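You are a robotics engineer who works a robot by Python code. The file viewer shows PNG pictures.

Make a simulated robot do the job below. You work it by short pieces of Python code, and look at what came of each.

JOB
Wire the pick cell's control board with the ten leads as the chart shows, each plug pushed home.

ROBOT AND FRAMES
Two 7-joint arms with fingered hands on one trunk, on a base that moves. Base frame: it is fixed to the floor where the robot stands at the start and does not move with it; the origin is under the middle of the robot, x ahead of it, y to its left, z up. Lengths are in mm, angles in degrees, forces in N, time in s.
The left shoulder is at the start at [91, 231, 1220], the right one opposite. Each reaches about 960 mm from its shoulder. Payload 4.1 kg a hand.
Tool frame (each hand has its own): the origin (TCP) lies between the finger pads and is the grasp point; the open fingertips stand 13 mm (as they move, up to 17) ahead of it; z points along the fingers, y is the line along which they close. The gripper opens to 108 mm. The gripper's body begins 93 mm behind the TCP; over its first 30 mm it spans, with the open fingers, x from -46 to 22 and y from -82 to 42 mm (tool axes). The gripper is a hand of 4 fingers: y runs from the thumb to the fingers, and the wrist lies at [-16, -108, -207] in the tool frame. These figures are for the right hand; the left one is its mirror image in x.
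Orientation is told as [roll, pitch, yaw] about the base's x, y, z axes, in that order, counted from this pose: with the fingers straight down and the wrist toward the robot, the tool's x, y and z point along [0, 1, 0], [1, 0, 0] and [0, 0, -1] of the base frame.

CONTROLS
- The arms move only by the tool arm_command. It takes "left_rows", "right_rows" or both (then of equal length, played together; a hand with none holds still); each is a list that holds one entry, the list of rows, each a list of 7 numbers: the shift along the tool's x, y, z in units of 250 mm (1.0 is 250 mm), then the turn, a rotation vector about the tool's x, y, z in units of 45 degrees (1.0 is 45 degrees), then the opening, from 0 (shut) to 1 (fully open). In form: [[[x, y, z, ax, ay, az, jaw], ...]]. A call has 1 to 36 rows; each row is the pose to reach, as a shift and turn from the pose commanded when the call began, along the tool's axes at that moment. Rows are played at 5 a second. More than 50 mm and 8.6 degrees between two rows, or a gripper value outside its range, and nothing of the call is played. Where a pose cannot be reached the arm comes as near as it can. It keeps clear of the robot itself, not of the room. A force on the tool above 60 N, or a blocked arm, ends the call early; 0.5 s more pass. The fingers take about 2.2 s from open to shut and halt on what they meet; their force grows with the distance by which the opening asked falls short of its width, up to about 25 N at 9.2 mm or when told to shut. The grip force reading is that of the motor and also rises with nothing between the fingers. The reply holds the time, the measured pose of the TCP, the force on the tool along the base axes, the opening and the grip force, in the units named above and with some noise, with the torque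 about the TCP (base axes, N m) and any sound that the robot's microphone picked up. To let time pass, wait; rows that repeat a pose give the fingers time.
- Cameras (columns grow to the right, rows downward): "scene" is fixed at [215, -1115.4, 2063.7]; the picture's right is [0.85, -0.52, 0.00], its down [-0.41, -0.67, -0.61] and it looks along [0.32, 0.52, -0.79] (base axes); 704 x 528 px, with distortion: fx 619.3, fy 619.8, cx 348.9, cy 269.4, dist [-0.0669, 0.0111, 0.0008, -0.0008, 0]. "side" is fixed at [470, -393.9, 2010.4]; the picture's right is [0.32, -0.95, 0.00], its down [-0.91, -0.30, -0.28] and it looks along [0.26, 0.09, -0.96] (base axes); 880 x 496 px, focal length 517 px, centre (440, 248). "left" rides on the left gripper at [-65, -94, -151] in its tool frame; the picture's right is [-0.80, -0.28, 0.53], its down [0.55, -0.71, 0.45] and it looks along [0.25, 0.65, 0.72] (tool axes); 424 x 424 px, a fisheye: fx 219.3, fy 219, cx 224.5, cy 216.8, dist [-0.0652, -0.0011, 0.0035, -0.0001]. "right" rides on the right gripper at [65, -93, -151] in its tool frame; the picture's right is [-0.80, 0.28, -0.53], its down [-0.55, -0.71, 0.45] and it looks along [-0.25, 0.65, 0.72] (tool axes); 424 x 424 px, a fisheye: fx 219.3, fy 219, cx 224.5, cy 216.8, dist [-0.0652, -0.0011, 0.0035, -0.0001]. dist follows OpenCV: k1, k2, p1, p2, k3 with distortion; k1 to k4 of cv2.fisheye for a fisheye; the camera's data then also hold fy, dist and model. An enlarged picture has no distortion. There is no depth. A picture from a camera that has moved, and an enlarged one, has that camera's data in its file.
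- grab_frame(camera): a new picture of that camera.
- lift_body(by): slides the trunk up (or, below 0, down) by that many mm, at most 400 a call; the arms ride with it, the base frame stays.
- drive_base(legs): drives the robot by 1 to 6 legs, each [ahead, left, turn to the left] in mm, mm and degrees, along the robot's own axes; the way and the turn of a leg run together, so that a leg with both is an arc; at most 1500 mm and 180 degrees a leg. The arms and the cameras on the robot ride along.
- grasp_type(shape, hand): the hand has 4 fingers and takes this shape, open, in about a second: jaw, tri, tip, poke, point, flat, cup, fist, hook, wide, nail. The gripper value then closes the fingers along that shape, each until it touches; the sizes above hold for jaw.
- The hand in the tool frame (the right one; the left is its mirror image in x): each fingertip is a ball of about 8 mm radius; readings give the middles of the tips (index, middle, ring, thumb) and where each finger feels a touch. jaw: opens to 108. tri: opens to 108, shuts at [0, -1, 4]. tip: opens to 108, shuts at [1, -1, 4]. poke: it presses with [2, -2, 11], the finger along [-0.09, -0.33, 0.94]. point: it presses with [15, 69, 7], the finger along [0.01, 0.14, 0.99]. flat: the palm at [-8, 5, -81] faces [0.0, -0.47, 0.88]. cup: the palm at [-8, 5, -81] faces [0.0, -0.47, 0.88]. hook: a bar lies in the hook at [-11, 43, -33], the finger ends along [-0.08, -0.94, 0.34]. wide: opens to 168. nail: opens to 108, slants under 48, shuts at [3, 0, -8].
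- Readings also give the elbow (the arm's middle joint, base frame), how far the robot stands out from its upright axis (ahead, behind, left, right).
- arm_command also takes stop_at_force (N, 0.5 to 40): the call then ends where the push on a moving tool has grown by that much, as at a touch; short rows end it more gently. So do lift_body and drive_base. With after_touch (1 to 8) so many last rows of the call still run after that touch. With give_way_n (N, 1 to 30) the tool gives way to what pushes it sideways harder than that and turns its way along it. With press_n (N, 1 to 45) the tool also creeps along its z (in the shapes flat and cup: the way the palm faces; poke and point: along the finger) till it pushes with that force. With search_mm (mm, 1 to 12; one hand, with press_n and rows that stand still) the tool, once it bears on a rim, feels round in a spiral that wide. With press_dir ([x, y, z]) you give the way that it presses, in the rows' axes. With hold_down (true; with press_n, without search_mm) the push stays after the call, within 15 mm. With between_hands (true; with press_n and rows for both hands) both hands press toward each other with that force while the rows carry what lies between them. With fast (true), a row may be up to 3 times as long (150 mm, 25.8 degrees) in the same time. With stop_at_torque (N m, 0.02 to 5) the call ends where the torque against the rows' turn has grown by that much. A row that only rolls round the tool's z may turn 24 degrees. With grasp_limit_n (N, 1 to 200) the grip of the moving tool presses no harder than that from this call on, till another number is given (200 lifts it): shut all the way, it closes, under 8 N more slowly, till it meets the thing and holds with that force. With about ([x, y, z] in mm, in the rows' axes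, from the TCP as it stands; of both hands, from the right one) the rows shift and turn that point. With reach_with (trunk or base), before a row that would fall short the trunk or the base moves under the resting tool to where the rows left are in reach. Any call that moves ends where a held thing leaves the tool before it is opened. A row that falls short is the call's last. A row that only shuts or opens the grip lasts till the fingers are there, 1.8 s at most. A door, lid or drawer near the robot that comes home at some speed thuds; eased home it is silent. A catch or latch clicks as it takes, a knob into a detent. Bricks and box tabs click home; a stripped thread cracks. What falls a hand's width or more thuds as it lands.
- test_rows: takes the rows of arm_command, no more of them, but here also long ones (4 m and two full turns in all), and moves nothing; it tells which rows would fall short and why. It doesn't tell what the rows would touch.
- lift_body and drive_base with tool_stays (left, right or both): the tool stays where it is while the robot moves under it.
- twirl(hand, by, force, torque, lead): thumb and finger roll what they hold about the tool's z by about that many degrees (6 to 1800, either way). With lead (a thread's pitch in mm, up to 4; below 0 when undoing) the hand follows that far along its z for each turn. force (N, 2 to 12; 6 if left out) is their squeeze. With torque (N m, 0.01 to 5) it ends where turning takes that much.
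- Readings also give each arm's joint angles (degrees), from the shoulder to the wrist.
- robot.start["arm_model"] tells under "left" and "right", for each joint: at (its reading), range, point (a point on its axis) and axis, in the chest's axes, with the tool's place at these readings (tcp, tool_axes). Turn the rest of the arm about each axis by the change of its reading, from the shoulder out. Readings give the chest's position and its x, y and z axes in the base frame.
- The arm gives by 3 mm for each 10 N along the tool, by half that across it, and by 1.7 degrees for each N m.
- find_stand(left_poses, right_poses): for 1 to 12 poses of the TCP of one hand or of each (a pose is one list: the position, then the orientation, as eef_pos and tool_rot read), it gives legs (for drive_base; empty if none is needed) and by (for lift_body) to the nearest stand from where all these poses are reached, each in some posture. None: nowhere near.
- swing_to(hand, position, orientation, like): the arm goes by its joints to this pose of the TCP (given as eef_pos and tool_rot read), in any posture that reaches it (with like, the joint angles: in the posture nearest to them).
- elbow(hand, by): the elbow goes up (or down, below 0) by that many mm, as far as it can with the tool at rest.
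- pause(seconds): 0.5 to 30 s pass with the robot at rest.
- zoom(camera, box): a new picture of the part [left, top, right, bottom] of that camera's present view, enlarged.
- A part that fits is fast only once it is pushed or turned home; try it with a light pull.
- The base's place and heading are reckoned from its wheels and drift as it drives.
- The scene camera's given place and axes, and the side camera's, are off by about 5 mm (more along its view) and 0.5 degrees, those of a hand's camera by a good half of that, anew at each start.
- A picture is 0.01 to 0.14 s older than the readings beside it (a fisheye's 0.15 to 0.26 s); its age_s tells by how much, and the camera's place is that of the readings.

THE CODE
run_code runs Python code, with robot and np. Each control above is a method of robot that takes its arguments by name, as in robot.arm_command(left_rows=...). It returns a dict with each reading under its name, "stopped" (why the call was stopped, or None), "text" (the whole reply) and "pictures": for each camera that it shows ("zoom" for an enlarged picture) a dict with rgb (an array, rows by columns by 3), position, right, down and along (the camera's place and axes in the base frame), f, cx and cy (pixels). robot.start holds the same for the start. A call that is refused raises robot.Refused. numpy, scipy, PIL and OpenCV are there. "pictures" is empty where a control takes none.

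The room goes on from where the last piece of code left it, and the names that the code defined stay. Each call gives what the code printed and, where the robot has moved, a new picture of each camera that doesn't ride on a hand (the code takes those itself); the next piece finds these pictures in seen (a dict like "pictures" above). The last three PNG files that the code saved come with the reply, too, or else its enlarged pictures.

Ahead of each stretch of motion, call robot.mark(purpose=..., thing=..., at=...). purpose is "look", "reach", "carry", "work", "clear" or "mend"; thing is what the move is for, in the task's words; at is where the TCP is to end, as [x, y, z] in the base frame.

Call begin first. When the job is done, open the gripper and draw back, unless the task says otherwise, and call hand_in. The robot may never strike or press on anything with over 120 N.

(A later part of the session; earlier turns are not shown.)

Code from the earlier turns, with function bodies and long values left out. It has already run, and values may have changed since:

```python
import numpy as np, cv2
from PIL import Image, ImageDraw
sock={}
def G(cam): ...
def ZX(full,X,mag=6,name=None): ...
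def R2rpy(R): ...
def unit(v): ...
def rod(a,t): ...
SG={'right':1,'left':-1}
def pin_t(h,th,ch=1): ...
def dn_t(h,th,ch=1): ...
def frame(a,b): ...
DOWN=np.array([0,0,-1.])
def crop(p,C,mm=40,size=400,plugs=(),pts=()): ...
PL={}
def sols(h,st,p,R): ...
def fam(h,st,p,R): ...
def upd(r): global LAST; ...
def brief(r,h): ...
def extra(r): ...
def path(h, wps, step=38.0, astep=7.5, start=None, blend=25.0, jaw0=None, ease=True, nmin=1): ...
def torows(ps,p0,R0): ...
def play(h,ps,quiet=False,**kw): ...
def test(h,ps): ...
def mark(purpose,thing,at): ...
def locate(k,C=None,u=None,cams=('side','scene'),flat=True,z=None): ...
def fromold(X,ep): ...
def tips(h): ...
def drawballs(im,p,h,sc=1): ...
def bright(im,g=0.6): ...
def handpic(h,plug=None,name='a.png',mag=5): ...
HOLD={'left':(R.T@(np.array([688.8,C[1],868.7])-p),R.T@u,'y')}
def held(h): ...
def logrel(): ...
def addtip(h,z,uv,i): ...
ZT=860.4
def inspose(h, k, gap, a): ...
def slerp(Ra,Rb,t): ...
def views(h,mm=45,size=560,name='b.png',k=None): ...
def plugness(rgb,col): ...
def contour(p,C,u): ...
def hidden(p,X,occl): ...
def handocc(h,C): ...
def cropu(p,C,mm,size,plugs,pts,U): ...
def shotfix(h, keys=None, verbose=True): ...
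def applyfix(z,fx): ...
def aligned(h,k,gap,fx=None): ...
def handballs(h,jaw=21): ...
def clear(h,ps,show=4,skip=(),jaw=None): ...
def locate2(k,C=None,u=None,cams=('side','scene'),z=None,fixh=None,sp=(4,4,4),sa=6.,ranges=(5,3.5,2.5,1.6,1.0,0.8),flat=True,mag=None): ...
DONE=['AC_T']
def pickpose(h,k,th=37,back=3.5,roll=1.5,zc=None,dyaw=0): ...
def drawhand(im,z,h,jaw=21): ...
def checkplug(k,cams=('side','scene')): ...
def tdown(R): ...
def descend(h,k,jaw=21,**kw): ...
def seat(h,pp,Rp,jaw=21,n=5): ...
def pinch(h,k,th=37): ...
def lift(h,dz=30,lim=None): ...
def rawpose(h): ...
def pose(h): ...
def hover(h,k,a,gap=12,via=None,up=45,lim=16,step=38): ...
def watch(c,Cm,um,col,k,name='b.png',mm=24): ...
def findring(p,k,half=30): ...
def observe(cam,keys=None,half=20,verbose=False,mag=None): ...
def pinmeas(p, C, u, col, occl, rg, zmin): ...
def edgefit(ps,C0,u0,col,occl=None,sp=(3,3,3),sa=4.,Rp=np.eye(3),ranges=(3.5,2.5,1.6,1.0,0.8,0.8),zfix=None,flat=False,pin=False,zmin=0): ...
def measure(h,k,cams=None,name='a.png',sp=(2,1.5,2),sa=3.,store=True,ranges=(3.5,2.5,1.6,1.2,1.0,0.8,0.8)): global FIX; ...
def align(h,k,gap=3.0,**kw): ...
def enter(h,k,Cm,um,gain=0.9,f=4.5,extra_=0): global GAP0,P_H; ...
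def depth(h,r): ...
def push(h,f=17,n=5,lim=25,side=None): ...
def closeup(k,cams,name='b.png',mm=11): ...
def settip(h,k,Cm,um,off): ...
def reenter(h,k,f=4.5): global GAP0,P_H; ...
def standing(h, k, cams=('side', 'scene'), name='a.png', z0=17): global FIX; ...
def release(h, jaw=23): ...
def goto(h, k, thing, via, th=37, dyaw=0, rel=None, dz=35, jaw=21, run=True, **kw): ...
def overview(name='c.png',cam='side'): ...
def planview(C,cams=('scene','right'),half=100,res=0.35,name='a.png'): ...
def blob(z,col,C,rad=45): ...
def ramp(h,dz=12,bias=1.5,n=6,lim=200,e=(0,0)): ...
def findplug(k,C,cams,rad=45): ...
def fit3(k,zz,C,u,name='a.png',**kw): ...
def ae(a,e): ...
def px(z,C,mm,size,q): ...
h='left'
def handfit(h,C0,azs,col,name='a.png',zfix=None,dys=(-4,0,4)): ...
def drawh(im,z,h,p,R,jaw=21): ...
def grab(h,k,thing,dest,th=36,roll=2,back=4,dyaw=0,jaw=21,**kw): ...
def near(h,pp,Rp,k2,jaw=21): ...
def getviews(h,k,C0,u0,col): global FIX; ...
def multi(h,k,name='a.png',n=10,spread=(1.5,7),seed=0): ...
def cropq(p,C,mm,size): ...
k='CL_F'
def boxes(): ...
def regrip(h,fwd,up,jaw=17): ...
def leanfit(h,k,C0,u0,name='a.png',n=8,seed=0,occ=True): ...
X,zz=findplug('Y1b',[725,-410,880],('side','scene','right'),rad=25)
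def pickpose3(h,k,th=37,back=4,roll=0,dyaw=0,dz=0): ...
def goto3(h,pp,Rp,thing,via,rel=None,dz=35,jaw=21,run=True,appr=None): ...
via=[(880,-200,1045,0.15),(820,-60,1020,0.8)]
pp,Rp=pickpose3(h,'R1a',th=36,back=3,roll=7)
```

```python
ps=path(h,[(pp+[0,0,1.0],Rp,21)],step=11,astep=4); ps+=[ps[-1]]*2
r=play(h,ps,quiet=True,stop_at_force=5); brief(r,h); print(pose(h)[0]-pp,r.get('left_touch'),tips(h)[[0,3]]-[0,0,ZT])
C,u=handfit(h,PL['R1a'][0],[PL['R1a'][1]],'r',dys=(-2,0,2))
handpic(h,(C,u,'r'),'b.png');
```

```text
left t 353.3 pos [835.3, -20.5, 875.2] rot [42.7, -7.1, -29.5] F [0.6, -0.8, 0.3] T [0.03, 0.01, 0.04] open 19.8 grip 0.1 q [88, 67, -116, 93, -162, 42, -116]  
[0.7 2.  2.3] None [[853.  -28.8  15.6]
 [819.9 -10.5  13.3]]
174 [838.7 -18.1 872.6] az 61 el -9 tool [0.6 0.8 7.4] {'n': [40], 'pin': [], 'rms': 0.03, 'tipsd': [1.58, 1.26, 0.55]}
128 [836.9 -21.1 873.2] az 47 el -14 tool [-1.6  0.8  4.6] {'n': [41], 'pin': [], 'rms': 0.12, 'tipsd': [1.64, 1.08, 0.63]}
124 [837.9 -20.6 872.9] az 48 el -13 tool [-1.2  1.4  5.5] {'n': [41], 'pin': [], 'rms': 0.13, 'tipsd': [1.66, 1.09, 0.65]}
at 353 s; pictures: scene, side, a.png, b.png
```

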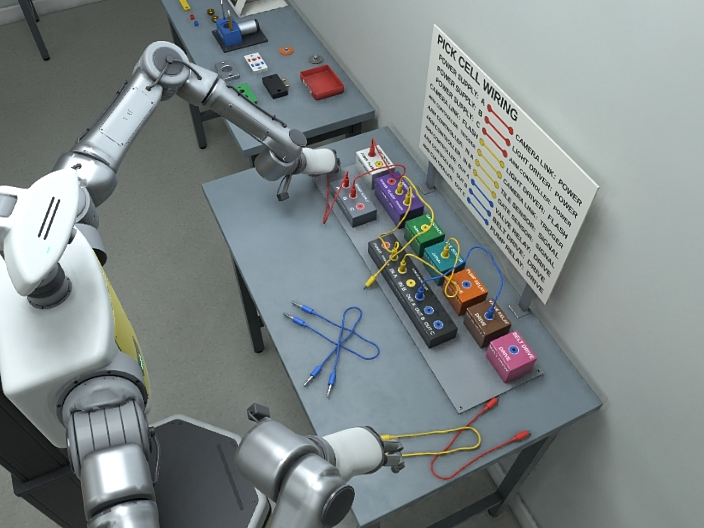

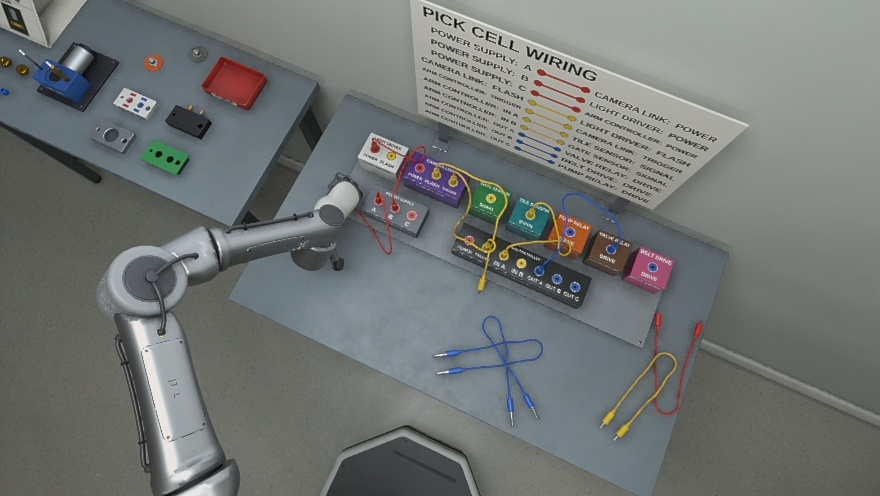

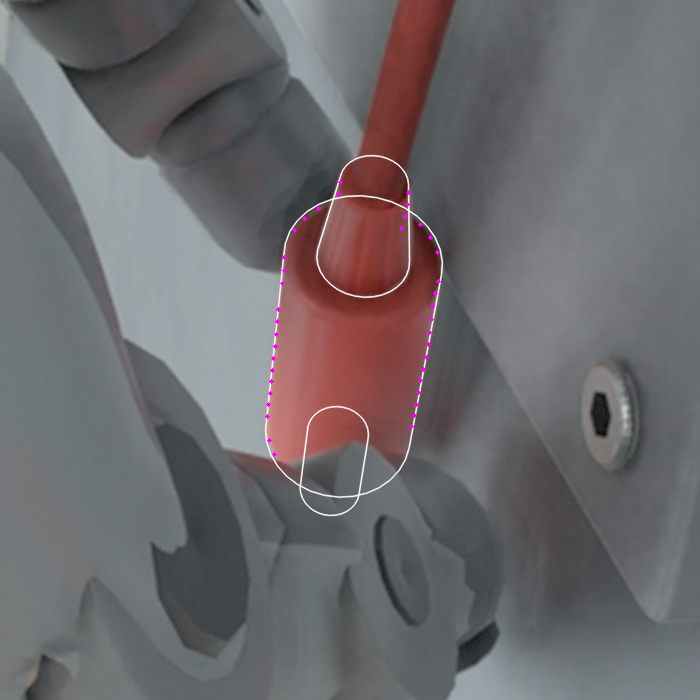

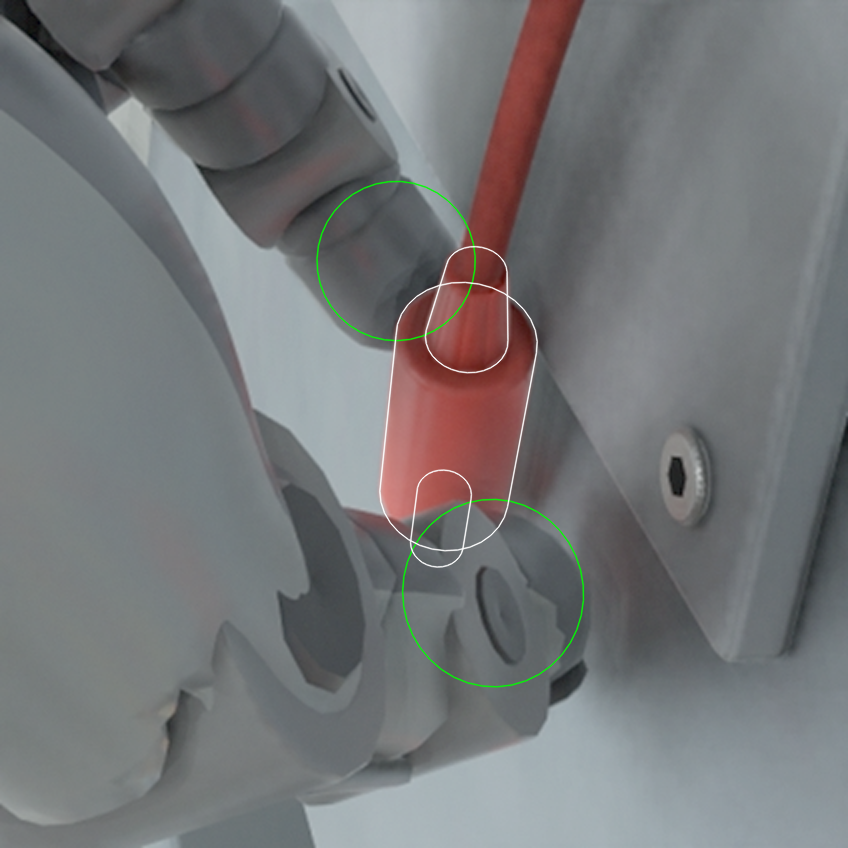

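```python
p,R=pose(h); p2=p+[0,0,-1.9]
r=play(h,[(p2,R,21),(p2,R,0),(p2,R,0)],quiet=True,grasp_limit_n=6); brief(r,h); print(r.get('left_touch'),r['left_fingertips'])
HOLD[h]=(np.array([1.5,-1.5,6.5]),pin_t(h,37),'r')
mark('carry','red POWER SUPPLY A lead, second plug to CAMERA LINK POWER',sock['CL_P']+[0,0,45]); lift(h,14,lim=16); handpic(h,held(h));
p,R=pose(h); k='CL_P'
for a in (-20,-35,-50):
    ph,Rh=inspose(h,k,-9.5,a); print(a,end=' '); clear(h,(ph,Rh,13),skip=('mCL',))
```

```text
left t 354.8 pos [833.6, -21.9, 875.3] rot [42.7, -7.1, -29.5] F [-0.9, 0.0, 0.6] T [-0.01, 0.0, 0.01] open 4.0 grip 2.8 q [88, 67, -116, 93, -162, 43, -116]  
[[-0.7, 5.9, 5.4], None, None, [-1.0, -7.8, 3.6]] [[-1.3, 9.0, 4.7], [9.1, -3.8, -56.5], [28.3, -7.0, -65.6], [0.4, -13.5, 3.9]]
left t 356.1 pos [833.6, -20.3, 888.9] rot [42.7, -7.1, -29.5] F [-0.1, -0.3, 0.2] T [0.0, -0.03, 0.03] open 4.6 grip 7.2 q [90, 68, -117, 94, -160, 42, -118]  
 touch [[-0.9, 5.5, 5.4], None, None, [-0.4, -8.2, 4.5]] tips [[-1.3, 9.0, 4.7], [0.7, -14.0, 2.4]]
-20 clear: thumb/plugCL_F 14@0, ttip/plugCL_F 16@0, thumb/sleeveCL_F 17@0, ttip/sleeveCL_F 18@0
-35 clear: ttip/plugCL_F 17@0, ttip/sleeveCL_F 20@0, thumb/plugCL_F 21@0, thumb/sleeveCL_F 24@0
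-50 clear: ttip/plugCL_F 20@0, ttip/sleeveCL_F 23@0, ring/mLD 25@0
at 356 s; pictures: scene, side, a.png
```

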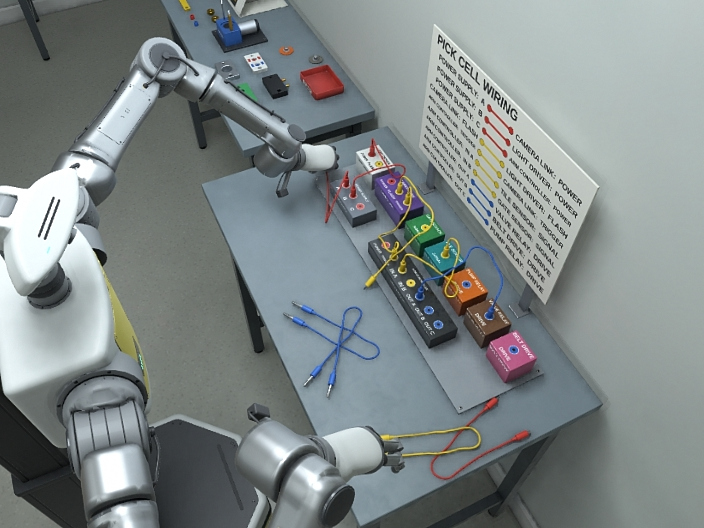

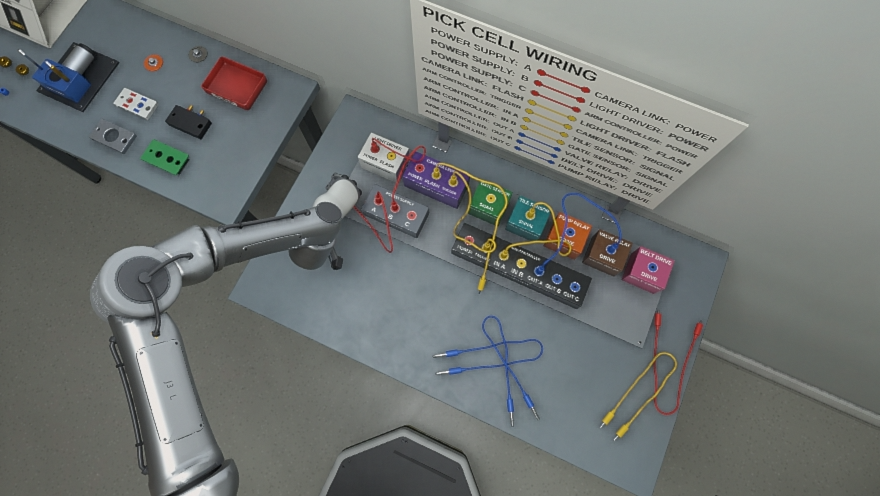

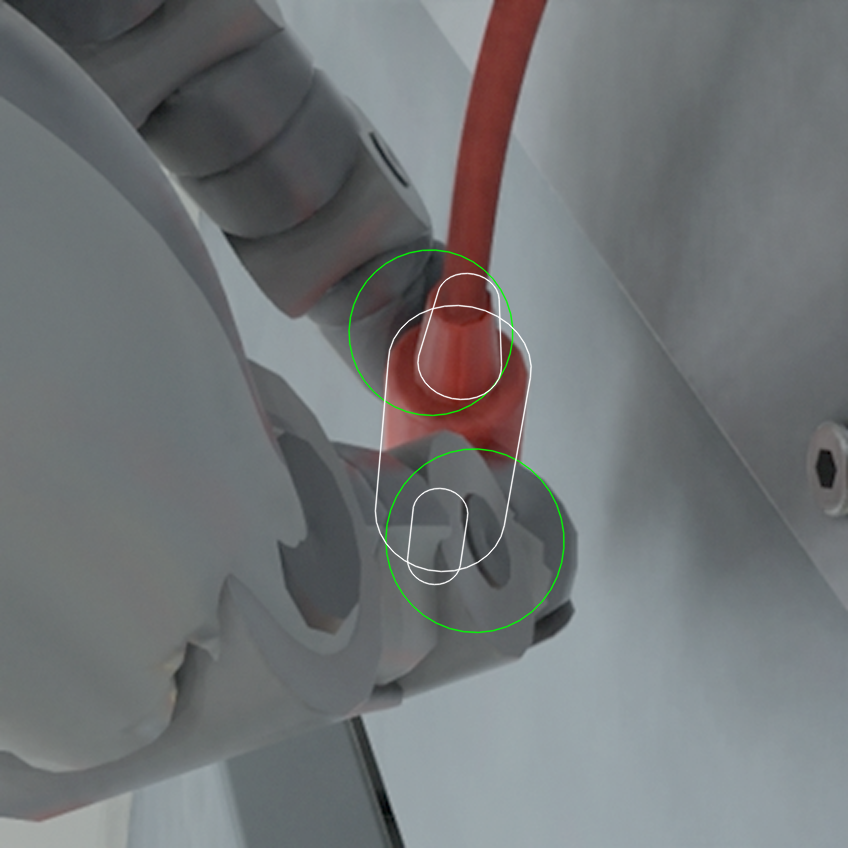

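```python
r=hover(h,k,-25,gap=14,via=[(825,-45,985,0.2),(860,-150,1060,0.65),(918,-197,1025,0.97)],lim=16)
if r: print(r['left_fingertips']); Cm,um=multi(h,k,n=6,spread=(1.2,5))
```

```text
clear: ttip/sleeveCL_F 19@17, ttip/plugCL_F 19@17, thumb/sleeveCL_F 25@17
test: every row is in reach
left fingertips at the last pose, as now bent (base frame): [[933.0, -189.0, 967.0], [883.0, -180.0, 1016.0], [865.0, -174.0, 1010.0], [921.0, -210.0, 968.0]]
left t 360.3 pos [924.5, -197.2, 971.8] rot [-36.9, -0.1, 64.8] F [-0.7, 1.1, 0.1] T [0.0, -0.01, 0.03] open 5.0 grip 7.7 q [86, 53, -90, 73, -131, 65, -42]  
 touch [[-1.1, 4.4, 5.1], None, None, [-0.7, -8.1, 3.6]] None
[[-1.3, 9.0, 4.7], [8.9, -2.0, -63.4], [27.7, -5.2, -71.5], [0.7, -14.0, 2.4]]
92 tool [ 1.5 -2.7  4.9] tip [-1.7 -0.5 16.8] lean [1.8 2.1] {'n': [17, 18, 19, 3], 'pin': [0, 0, 0, 1], 'rms': 0.16, 'tipsd': [1.08, 0.99, 0.43]}
92 tool [ 1.5 -2.6  5. ] tip [-1.5 -0.4 16.8] lean [2.1 2.2] {'n': [17, 18, 19, 3], 'pin': [0, 0, 0, 1], 'rms': 0.16, 'tipsd': [1.01, 0.93, 0.41]}
88 tool [ 1.5 -2.6  5. ] tip [-1.3 -0.5 16.7] lean [2.3 2.1] {'n': [17, 18, 19, 3], 'pin': [0, 0, 0, 1], 'rms': 0.19, 'tipsd': [1.1, 1.01, 0.44]}
87 tool [ 1.5 -2.4  4.9] tip [-0.7  0.6 16.9] lean [3.8 4.3] {'n': [15, 17, 19, 4], 'pin': [0, 0, 0, 1], 'rms': 0.18, 'tipsd': [0.93, 0.84, 0.39]}
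at 360 s; pictures: scene, side, a.png
```

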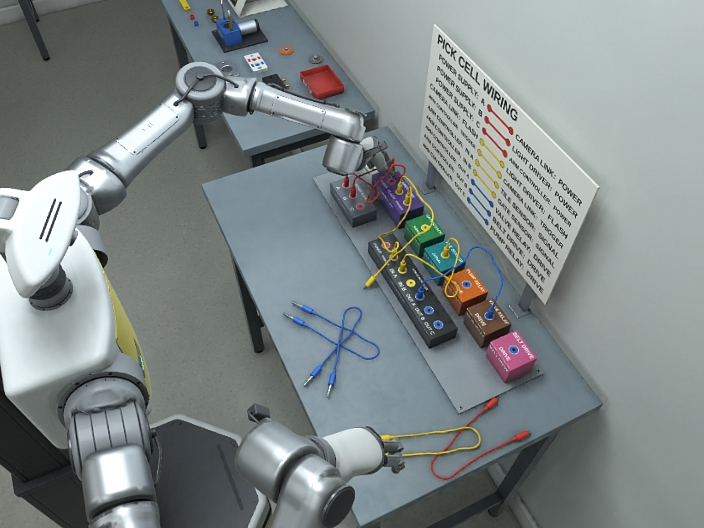

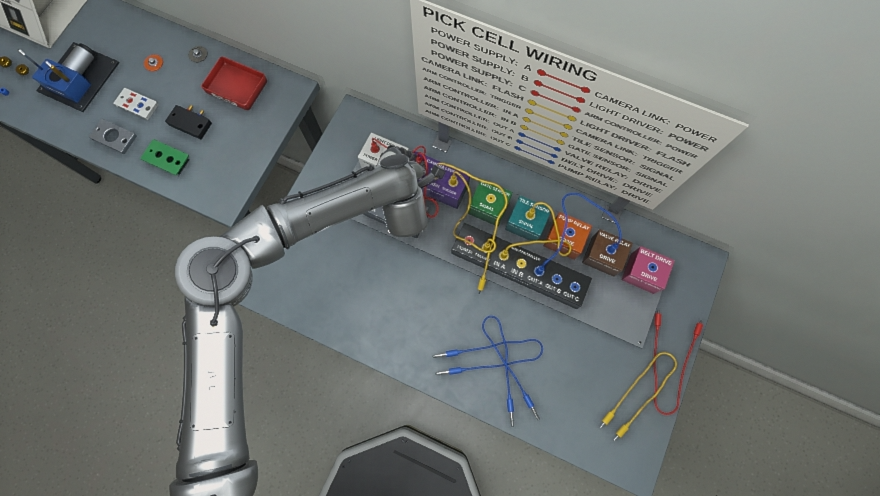

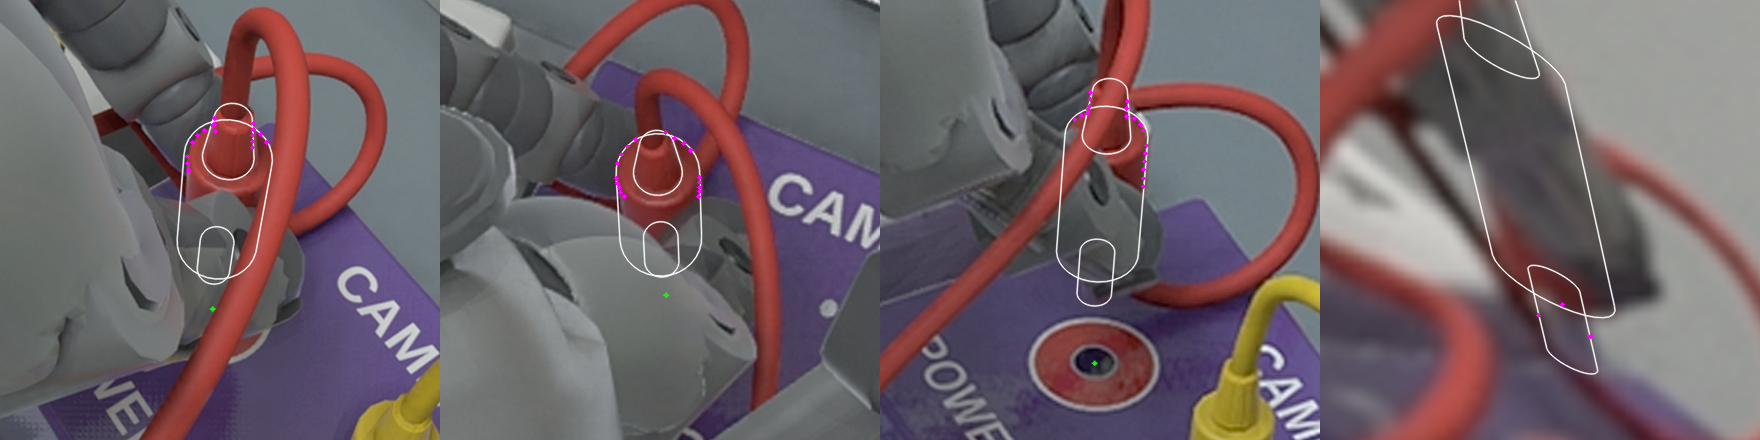

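```python
c,ut,col=HOLD[h]; HOLD[h]=(c,unit(ut*0.6+pin_t(h,37)*0.4),col)
Cm,um=align(h,k); closeup(k,('scene','right','left'))
```

```text
left t 361.7 pos [926.3, -195.2, 957.0] rot [-36.4, 1.2, 64.9] F [0.4, -0.6, 0.1] T [-0.01, -0.03, 0.02] open 4.3 grip 6.9 q [85, 52, -90, 72, -130, 63, -42]  
shot 1 shift [-0.1 -0.  -0. ] rot [-0.0, 0.0, -0.01] res 0.0
shot 7 shift [-1.   0.5 -0.1] rot [0.09, 0.0, 0.12] res 0.25
plug in tool [ 0.9 -3.3  4.7] theta 34.9 side 1.7 {'n': [22, 23, 21, 9], 'pin': [0, 0, 0, 0], 'rms': 0.29, 'tipsd': [0.67, 0.58, 0.34]}
tip - socket [ 0.4 -0.9  2.4] lean xy deg [ 1.7 -0.3]
at 362 s; pictures: scene, side, a.png, b.png
```

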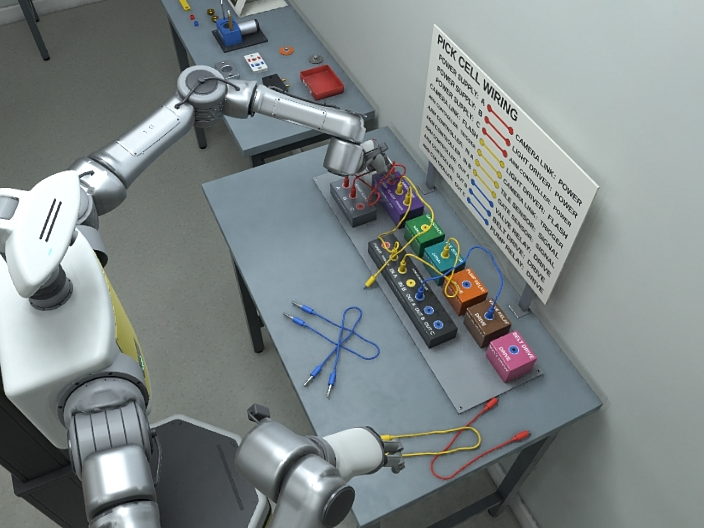

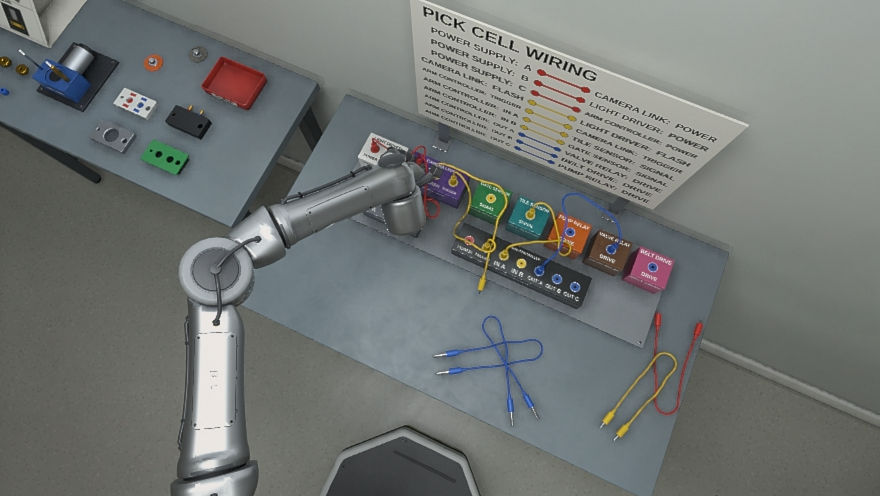

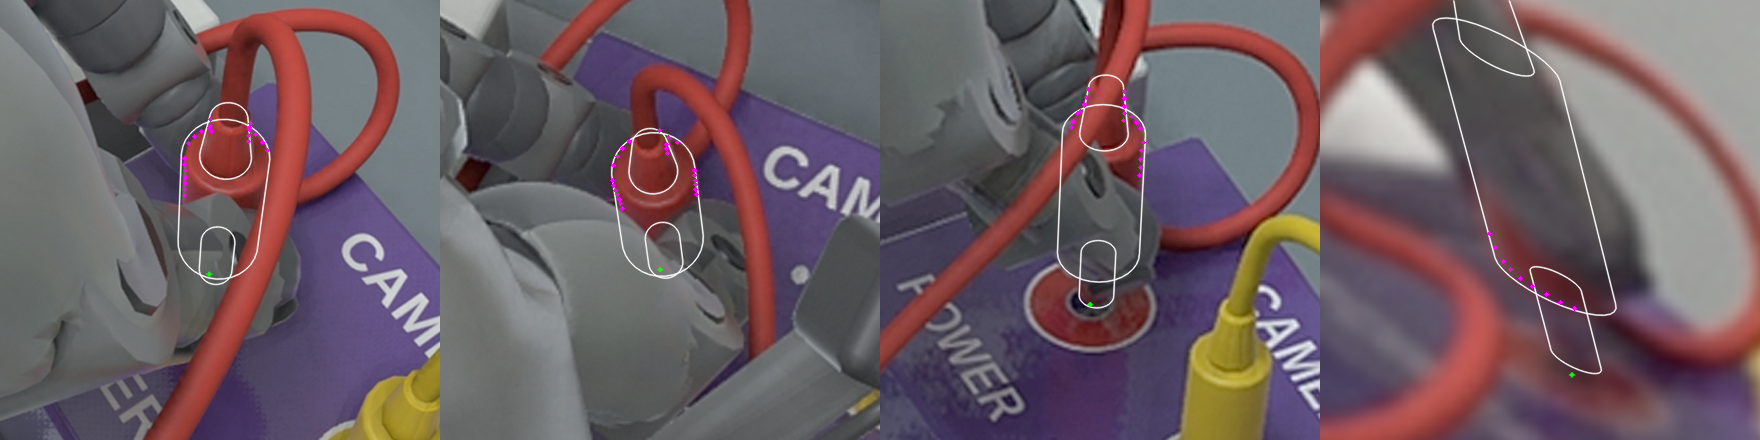

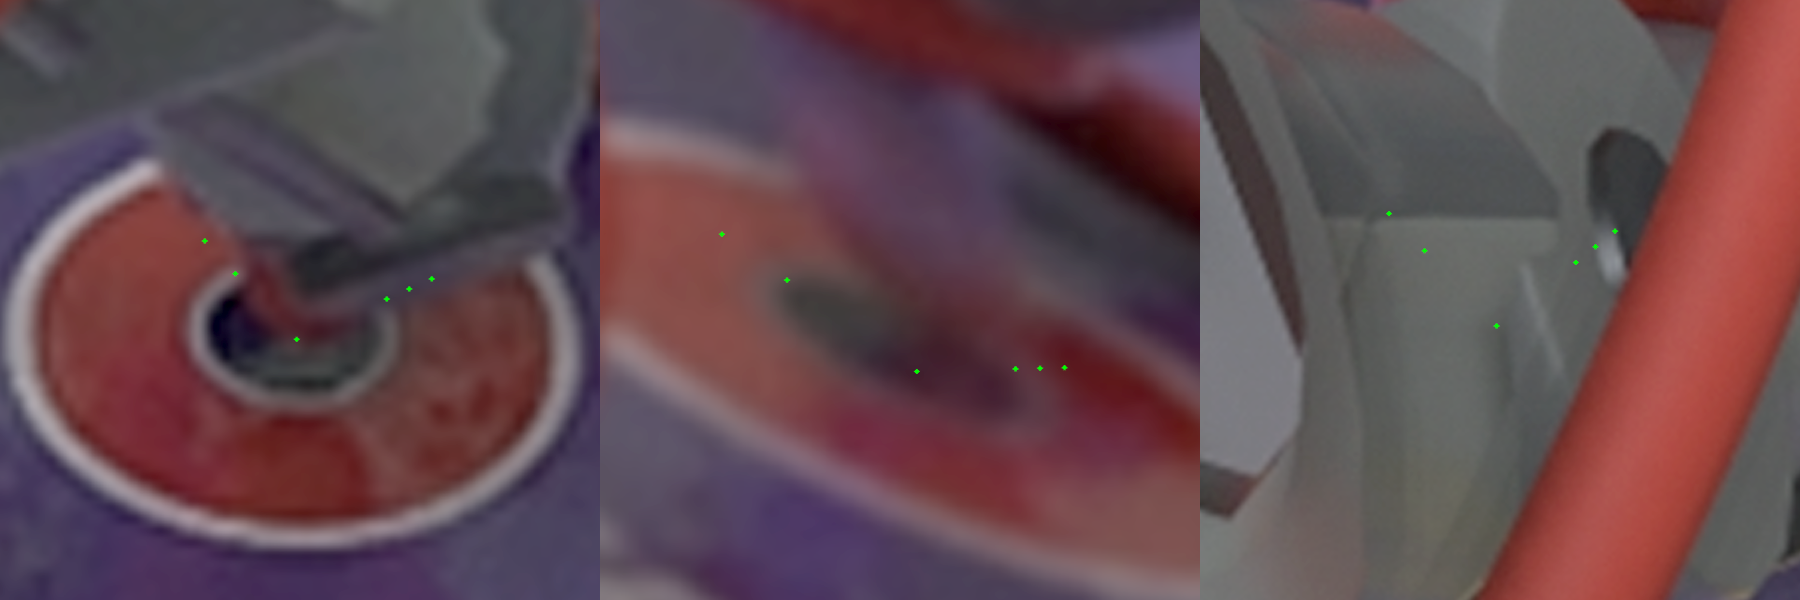

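```python
mark('work','red plug into CAMERA LINK POWER',pose(h)[0]-[0,0,12])
r=enter(h,k,Cm,um,gain=0.7); dp=depth(h,r); C,d=standing(h,k,z0=22.5-max(dp,0)); print(r['left_fingertips'])
```

```text
left t 364.1 pos [928.4, -194.0, 950.7] rot [-36.4, 1.2, 64.9] F [-0.2, 0.6, -0.9] T [0.07, -0.04, 0.01] open 4.1 grip 16.3 q [84, 52, -90, 71, -130, 63, -42] STOP stopped in row 9 (left hand): the force on the tool changed by as much as was asked; the commanded pose now lies on the row's line, as far along as the tool got
 depth by arm 3.1 shift [1.3 1.1] touch [[-0.8, 4.2, 5.7], None, None, [-0.9, -7.6, 3.9]] heard None mean None
 depth by arm 3.1 shift [1.3 1.1] touch [[-0.8, 4.2, 5.7], None, None, [-0.9, -7.6, 3.9]] heard None mean None
gap under shoulder 6.1 off [-0.1 -0. ] | plug from pinch: forward -0.4 side -1.4 up -2.1 [25, 25, 22]
[[-1.4, 9.0, 4.9], [8.9, -2.0, -63.4], [27.7, -5.2, -71.5], [0.7, -14.0, 2.4]]
at 364 s; pictures: scene, side, a.png
```

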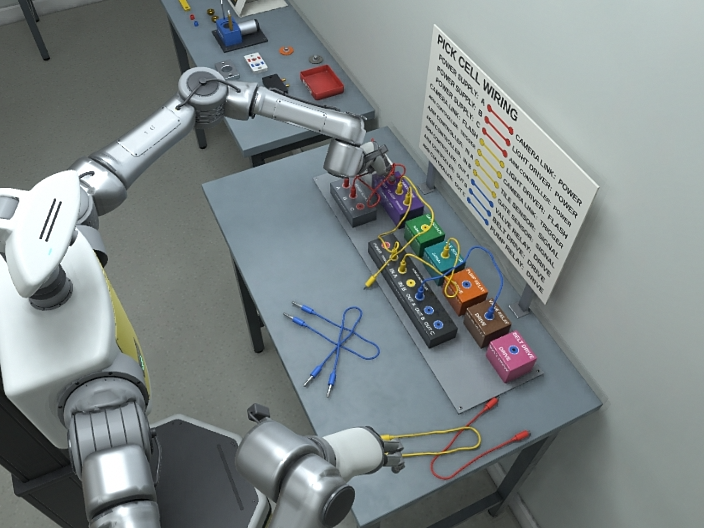

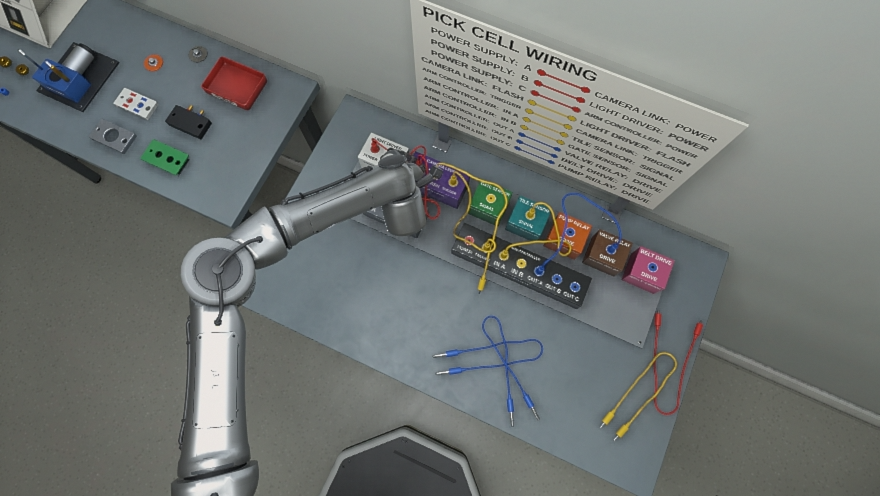

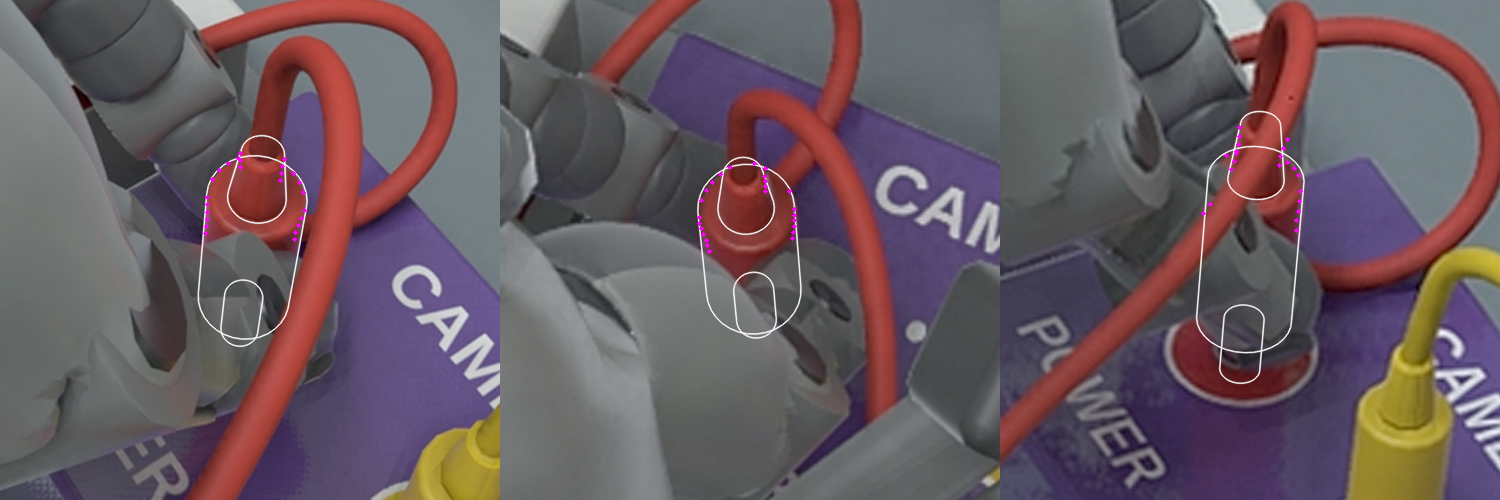

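```python
r=ramp(h,15,0.3,8); C,d=standing(h,k,z0=13.5); print(r['left_fingertips'])
```

```text
left t 366.4 pos [928.4, -194.3, 943.3] rot [-36.9, 1.2, 64.9] F [-0.5, 1.3, 14.2] T [-0.01, -0.01, 0.0] open 3.1 grip 25.0 q [84, 51, -90, 71, -131, 62, -41]  
 depth by arm 11.0 shift [1. 1.] touch [[-2.6, 4.0, 5.5], None, None, [-0.9, -8.0, 3.5]] heard snap mean None
gap under shoulder -0.1 off [-0.3  0. ] | plug from pinch: forward -0.6 side -1.2 up -0.8 [24, 24, 24]
[[-1.8, 8.4, 4.4], [8.9, -2.0, -63.4], [27.7, -5.2, -71.5], [0.2, -13.3, 3.3]]
at 366 s; pictures: scene, side, a.png
```

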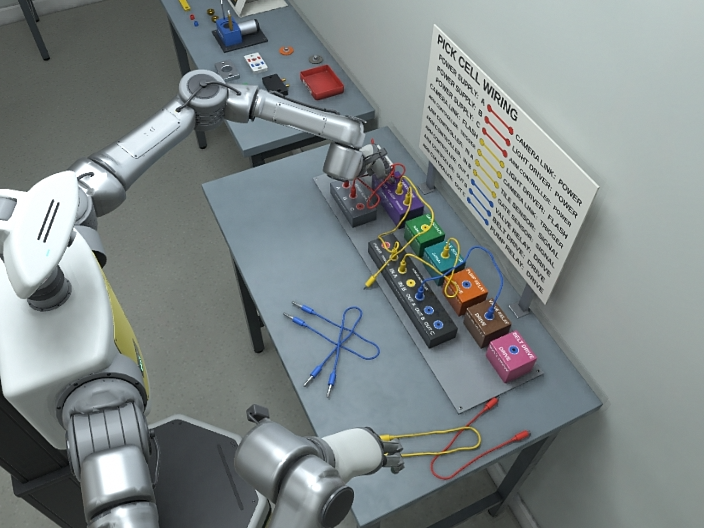

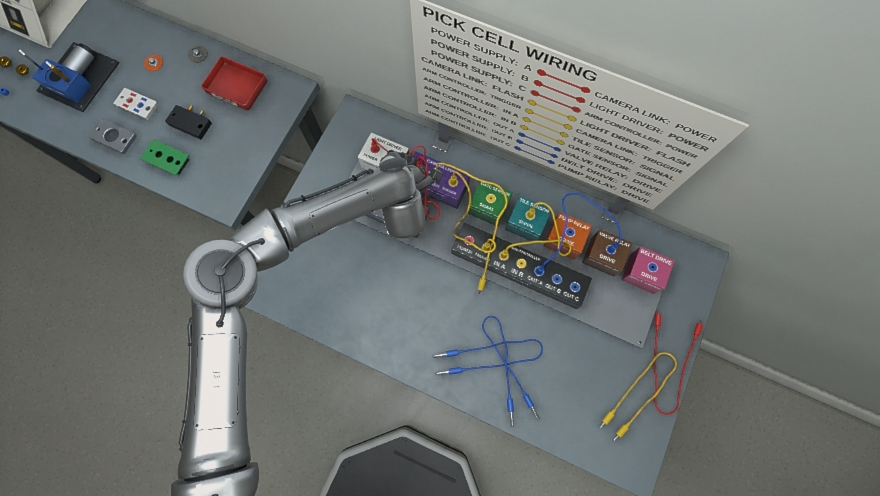

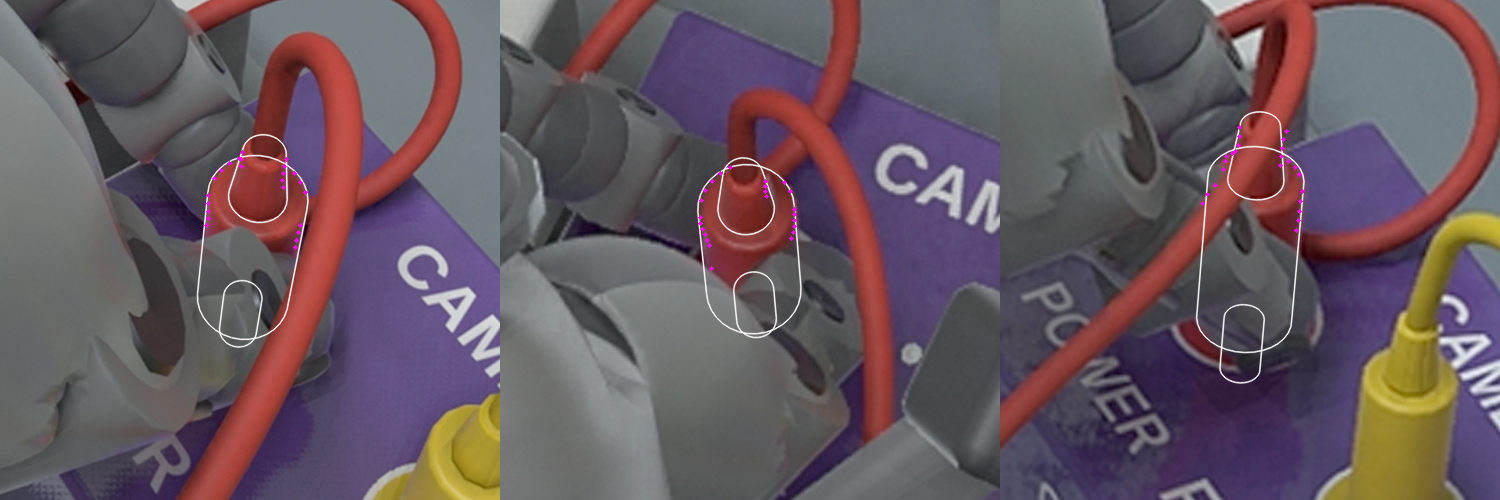

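```python
DONE.append('CL_P')
X,zz=findplug('Y1b',[724,-412,880],('side','scene','right'),rad=25)
fit3('Y1b',zz,X,[ae(183,-42)])
via=[(860,-220,1060,0.1),(740,-360,1050,0.8)]
for roll in (0,-15,-30,15):
    pp,Rp=pickpose3(h,'Y1b',th=35,back=4,roll=roll); print(roll,pp,R2rpy(Rp))
    goto3(h,pp,Rp,'yellow lead, second plug',via,rel='red plug in CAMERA LINK POWER',run=False)
```

```text
blob [ 724.2 -412.8  881.9] [0.2 0.3 0.3]
Y1b [ 723.7 -412.7  880.4] az -176.7 el -42.4 tip z 1.8 {'n': [57, 61, 47], 'pin': [1, 2, 1], 'rms': 0.15, 'tipsd': [0.2, 0.15, 0.26]}
0 [ 727.3 -411.5  887.2] [12.6  0.  93.3]
pick clear: ttip/plate 13@0, thumb/AC 16@0, itip/plate 17@0, index/AC 22@0
way clear: 
test: every row is in reach
left fingertips at the last pose, as now bent (base frame): [[728.0, -403.0, 876.0], [734.0, -413.0, 945.0], [718.0, -417.0, 956.0], [728.0, -425.0, 878.0]]
-15 [ 727.5 -410.8  887. ] [11.6 11.  83. ]
pick clear: itip/plate 12@0, index/AC 14@0, ttip/plate 18@0, index/plate 18@0
way clear: 
test: every row is in reach
left fingertips at the last pose, as now bent (base frame): [[730.0, -404.0, 874.0], [734.0, -401.0, 944.0], [718.0, -400.0, 955.0], [726.0, -424.0, 880.0]]
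-30 [ 727.8 -410.3  886.6] [ 8.5 21.7 72. ]
pick clear: index/AC 5@0, itip/plate 7@0, index/plate 12@0, index/table 17@0
way clear: index/AC 20@11, itip/AC 25@11
test: every row is in reach
left fingertips at the last pose, as now bent (base frame): [[731.0, -405.0, 872.0], [736.0, -390.0, 941.0], [721.0, -384.0, 951.0], [724.0, -423.0, 882.0]]
15 [ 727.3 -412.2  887.4] [ 11.6 -11.  103.5]
pick clear: thumb/AC 6@0, ttip/plate 9@0, itip/plate 21@0, ttip/AC 22@0
way clear: ttip/AC 23@12
test: left hand would fall short: row 13, 14, 15, 16 (row 13: joint 3, 6 at its end (1 is at the shoulder); short by 12.0 mm and 2.0 degrees; the last pose is in reach with the trunk moved by -50.0 mm; with reach_with the robot looks for a place from which the rows are in reach)
left fingertips at the last pose, as now bent (base frame): [[726.0, -403.0, 878.0], [736.0, -425.0, 944.0], [721.0, -434.0, 954.0], [730.0, -424.0, 876.0]]
at 366 s; pictures: scene, side, a.png
```

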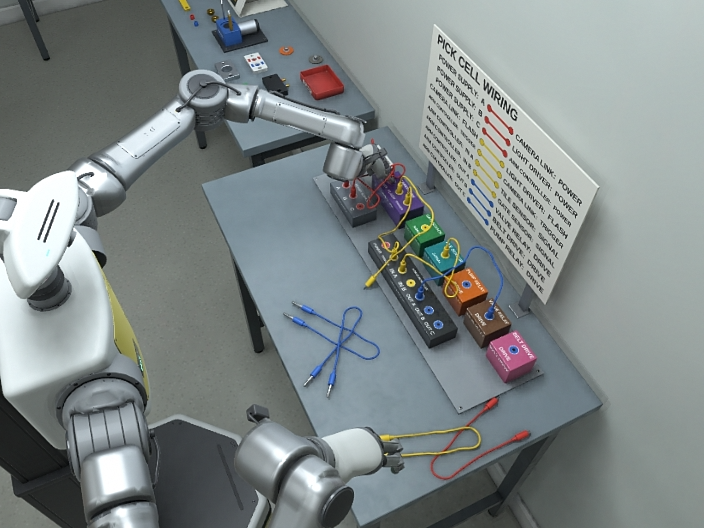

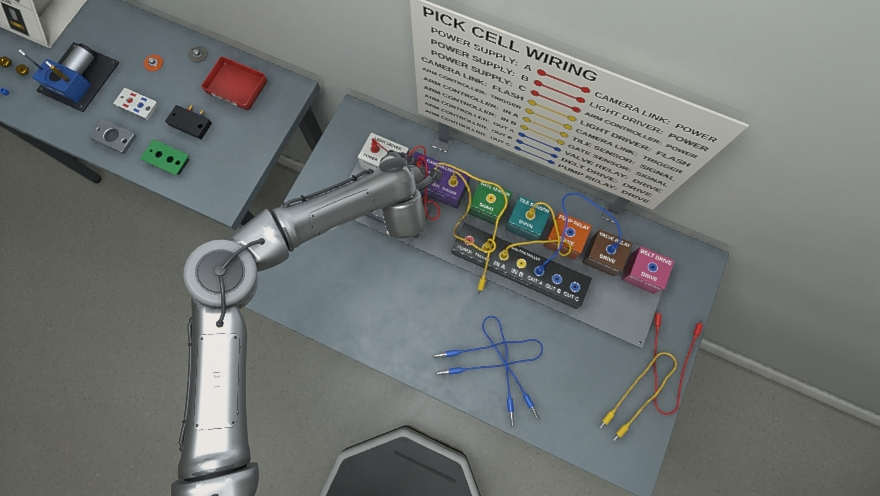

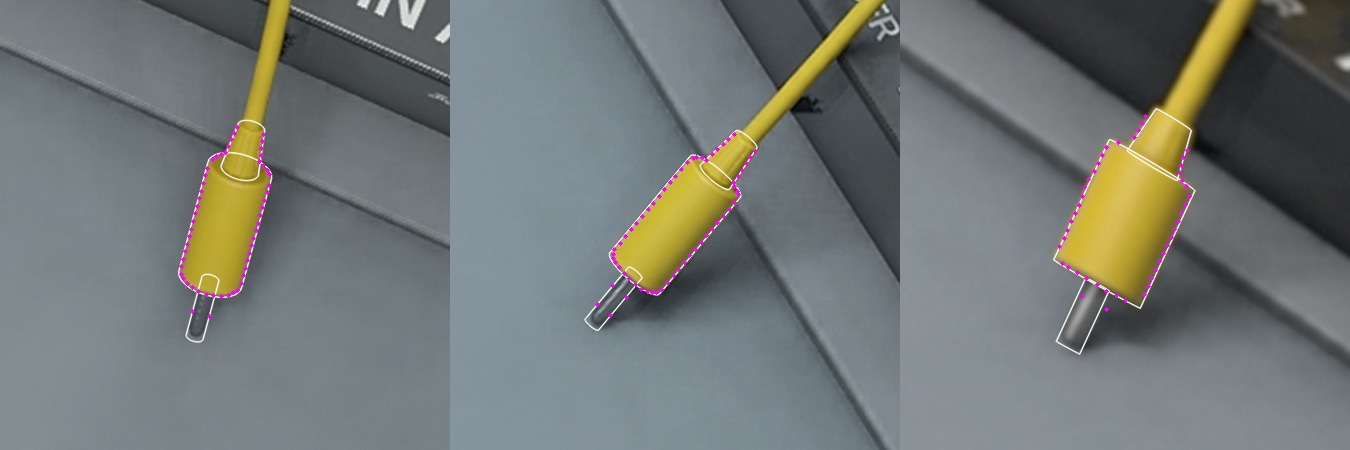

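```python
pp,Rp=pickpose3(h,'Y1b',th=35,back=4,roll=-8)
r=goto3(h,pp,Rp,'yellow lead, second plug',[(870,-180,1055,0.1),(740,-350,1055,0.8)],rel='red plug in CAMERA LINK POWER',dz=30)
fx=shotfix(h); z=applyfix(ZX(G(h),PL['Y1b'][0],5),fx); print(pose(h)[0]+fx[1]-pp-[0,0,30])
Image.fromarray(bright(crop(z,PL['Y1b'][0],40,600,[(PL['Y1b'][0],PL['Y1b'][1],'y')]))).save('a.png')
```

```text
pick clear: itip/plate 14@0, ttip/plate 16@0, index/AC 18@0, thumb/AC 20@0
way clear: 
test: every row is in reach
left fingertips at the last pose, as now bent (base frame): [[729.0, -403.0, 875.0], [733.0, -407.0, 945.0], [717.0, -408.0, 956.0], [727.0, -425.0, 879.0]]
left t 371.2 pos [727.9, -412.0, 917.2] rot [12.5, 5.9, 88.0] F [0.1, -0.4, -0.8] T [0.01, 0.02, 0.02] open 22.0 grip 0.0 q [94, 19, -100, 45, -82, 104, -50]  
shot 5 shift [-1.3 -0.3  0.5] rot [-0.02, 0.03, 0.05] res 0.09
[-2.2 -0.4 -0.2]
at 371 s; pictures: scene, side, a.png
```

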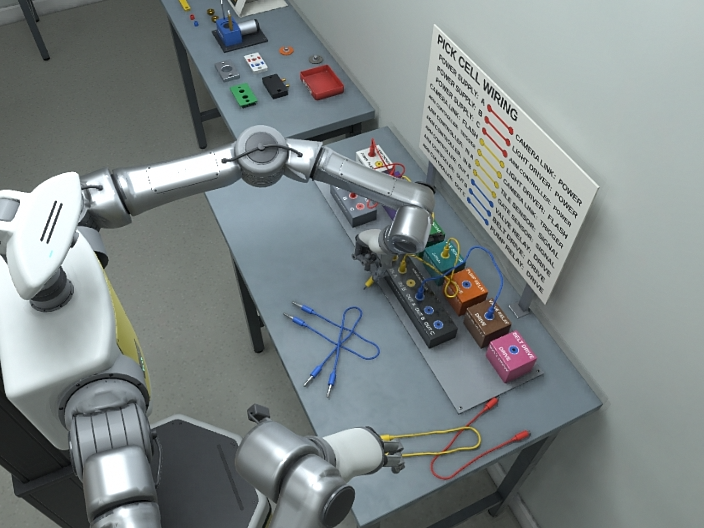

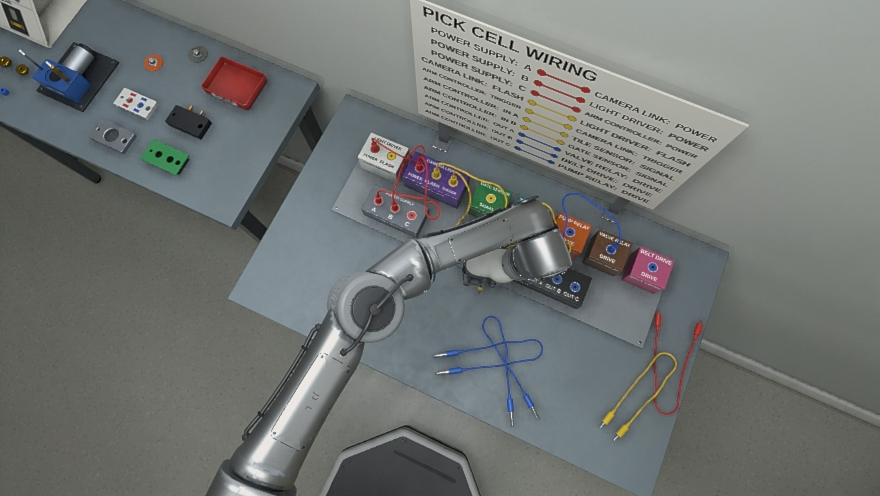

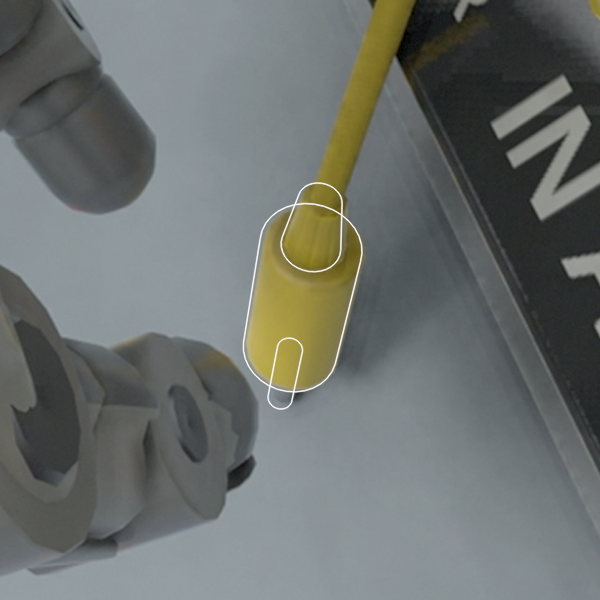

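```python
p,R=pose(h); tg=pp-fx[1]
ps=path(h,[(tg,Rp,21)],step=11,astep=4); ps+=[ps[-1]]*2
r=play(h,ps,quiet=True,stop_at_force=5); brief(r,h); print(r.get('left_touch'))
fx=shotfix(h); p,R=pose(h); C,u=PL['Y1b']; c=(fx[0]@R).T@(C-p-fx[1]); print('plug in tool',c,'fwd',(c-[-0.3,-1,4.2])@dn_t(h,35),'along',(c-[-0.3,-1,4.2])@pin_t(h,35))
z=applyfix(ZX(G(h),C,5),fx); Image.fromarray(bright(crop(z,C,35,600,[(C,u,'y')]))).save('a.png')
```

```text
left t 373.4 pos [730.7, -410.9, 887.8] rot [12.4, 5.8, 87.5] F [0.2, 0.4, -0.5] T [0.0, 0.02, 0.03] open 22.0 grip 0.1 q [92, 17, -101, 43, -83, 102, -51]  
None
shot 5 shift [-1.5  0.3 -1.6] rot [-0.03, -0.07, 0.05] res 0.09
plug in tool [ 2.3 -1.4  6.9] fwd -0.5552105305966129 along 3.7236000180293556
at 373 s; pictures: scene, side, a.png
```

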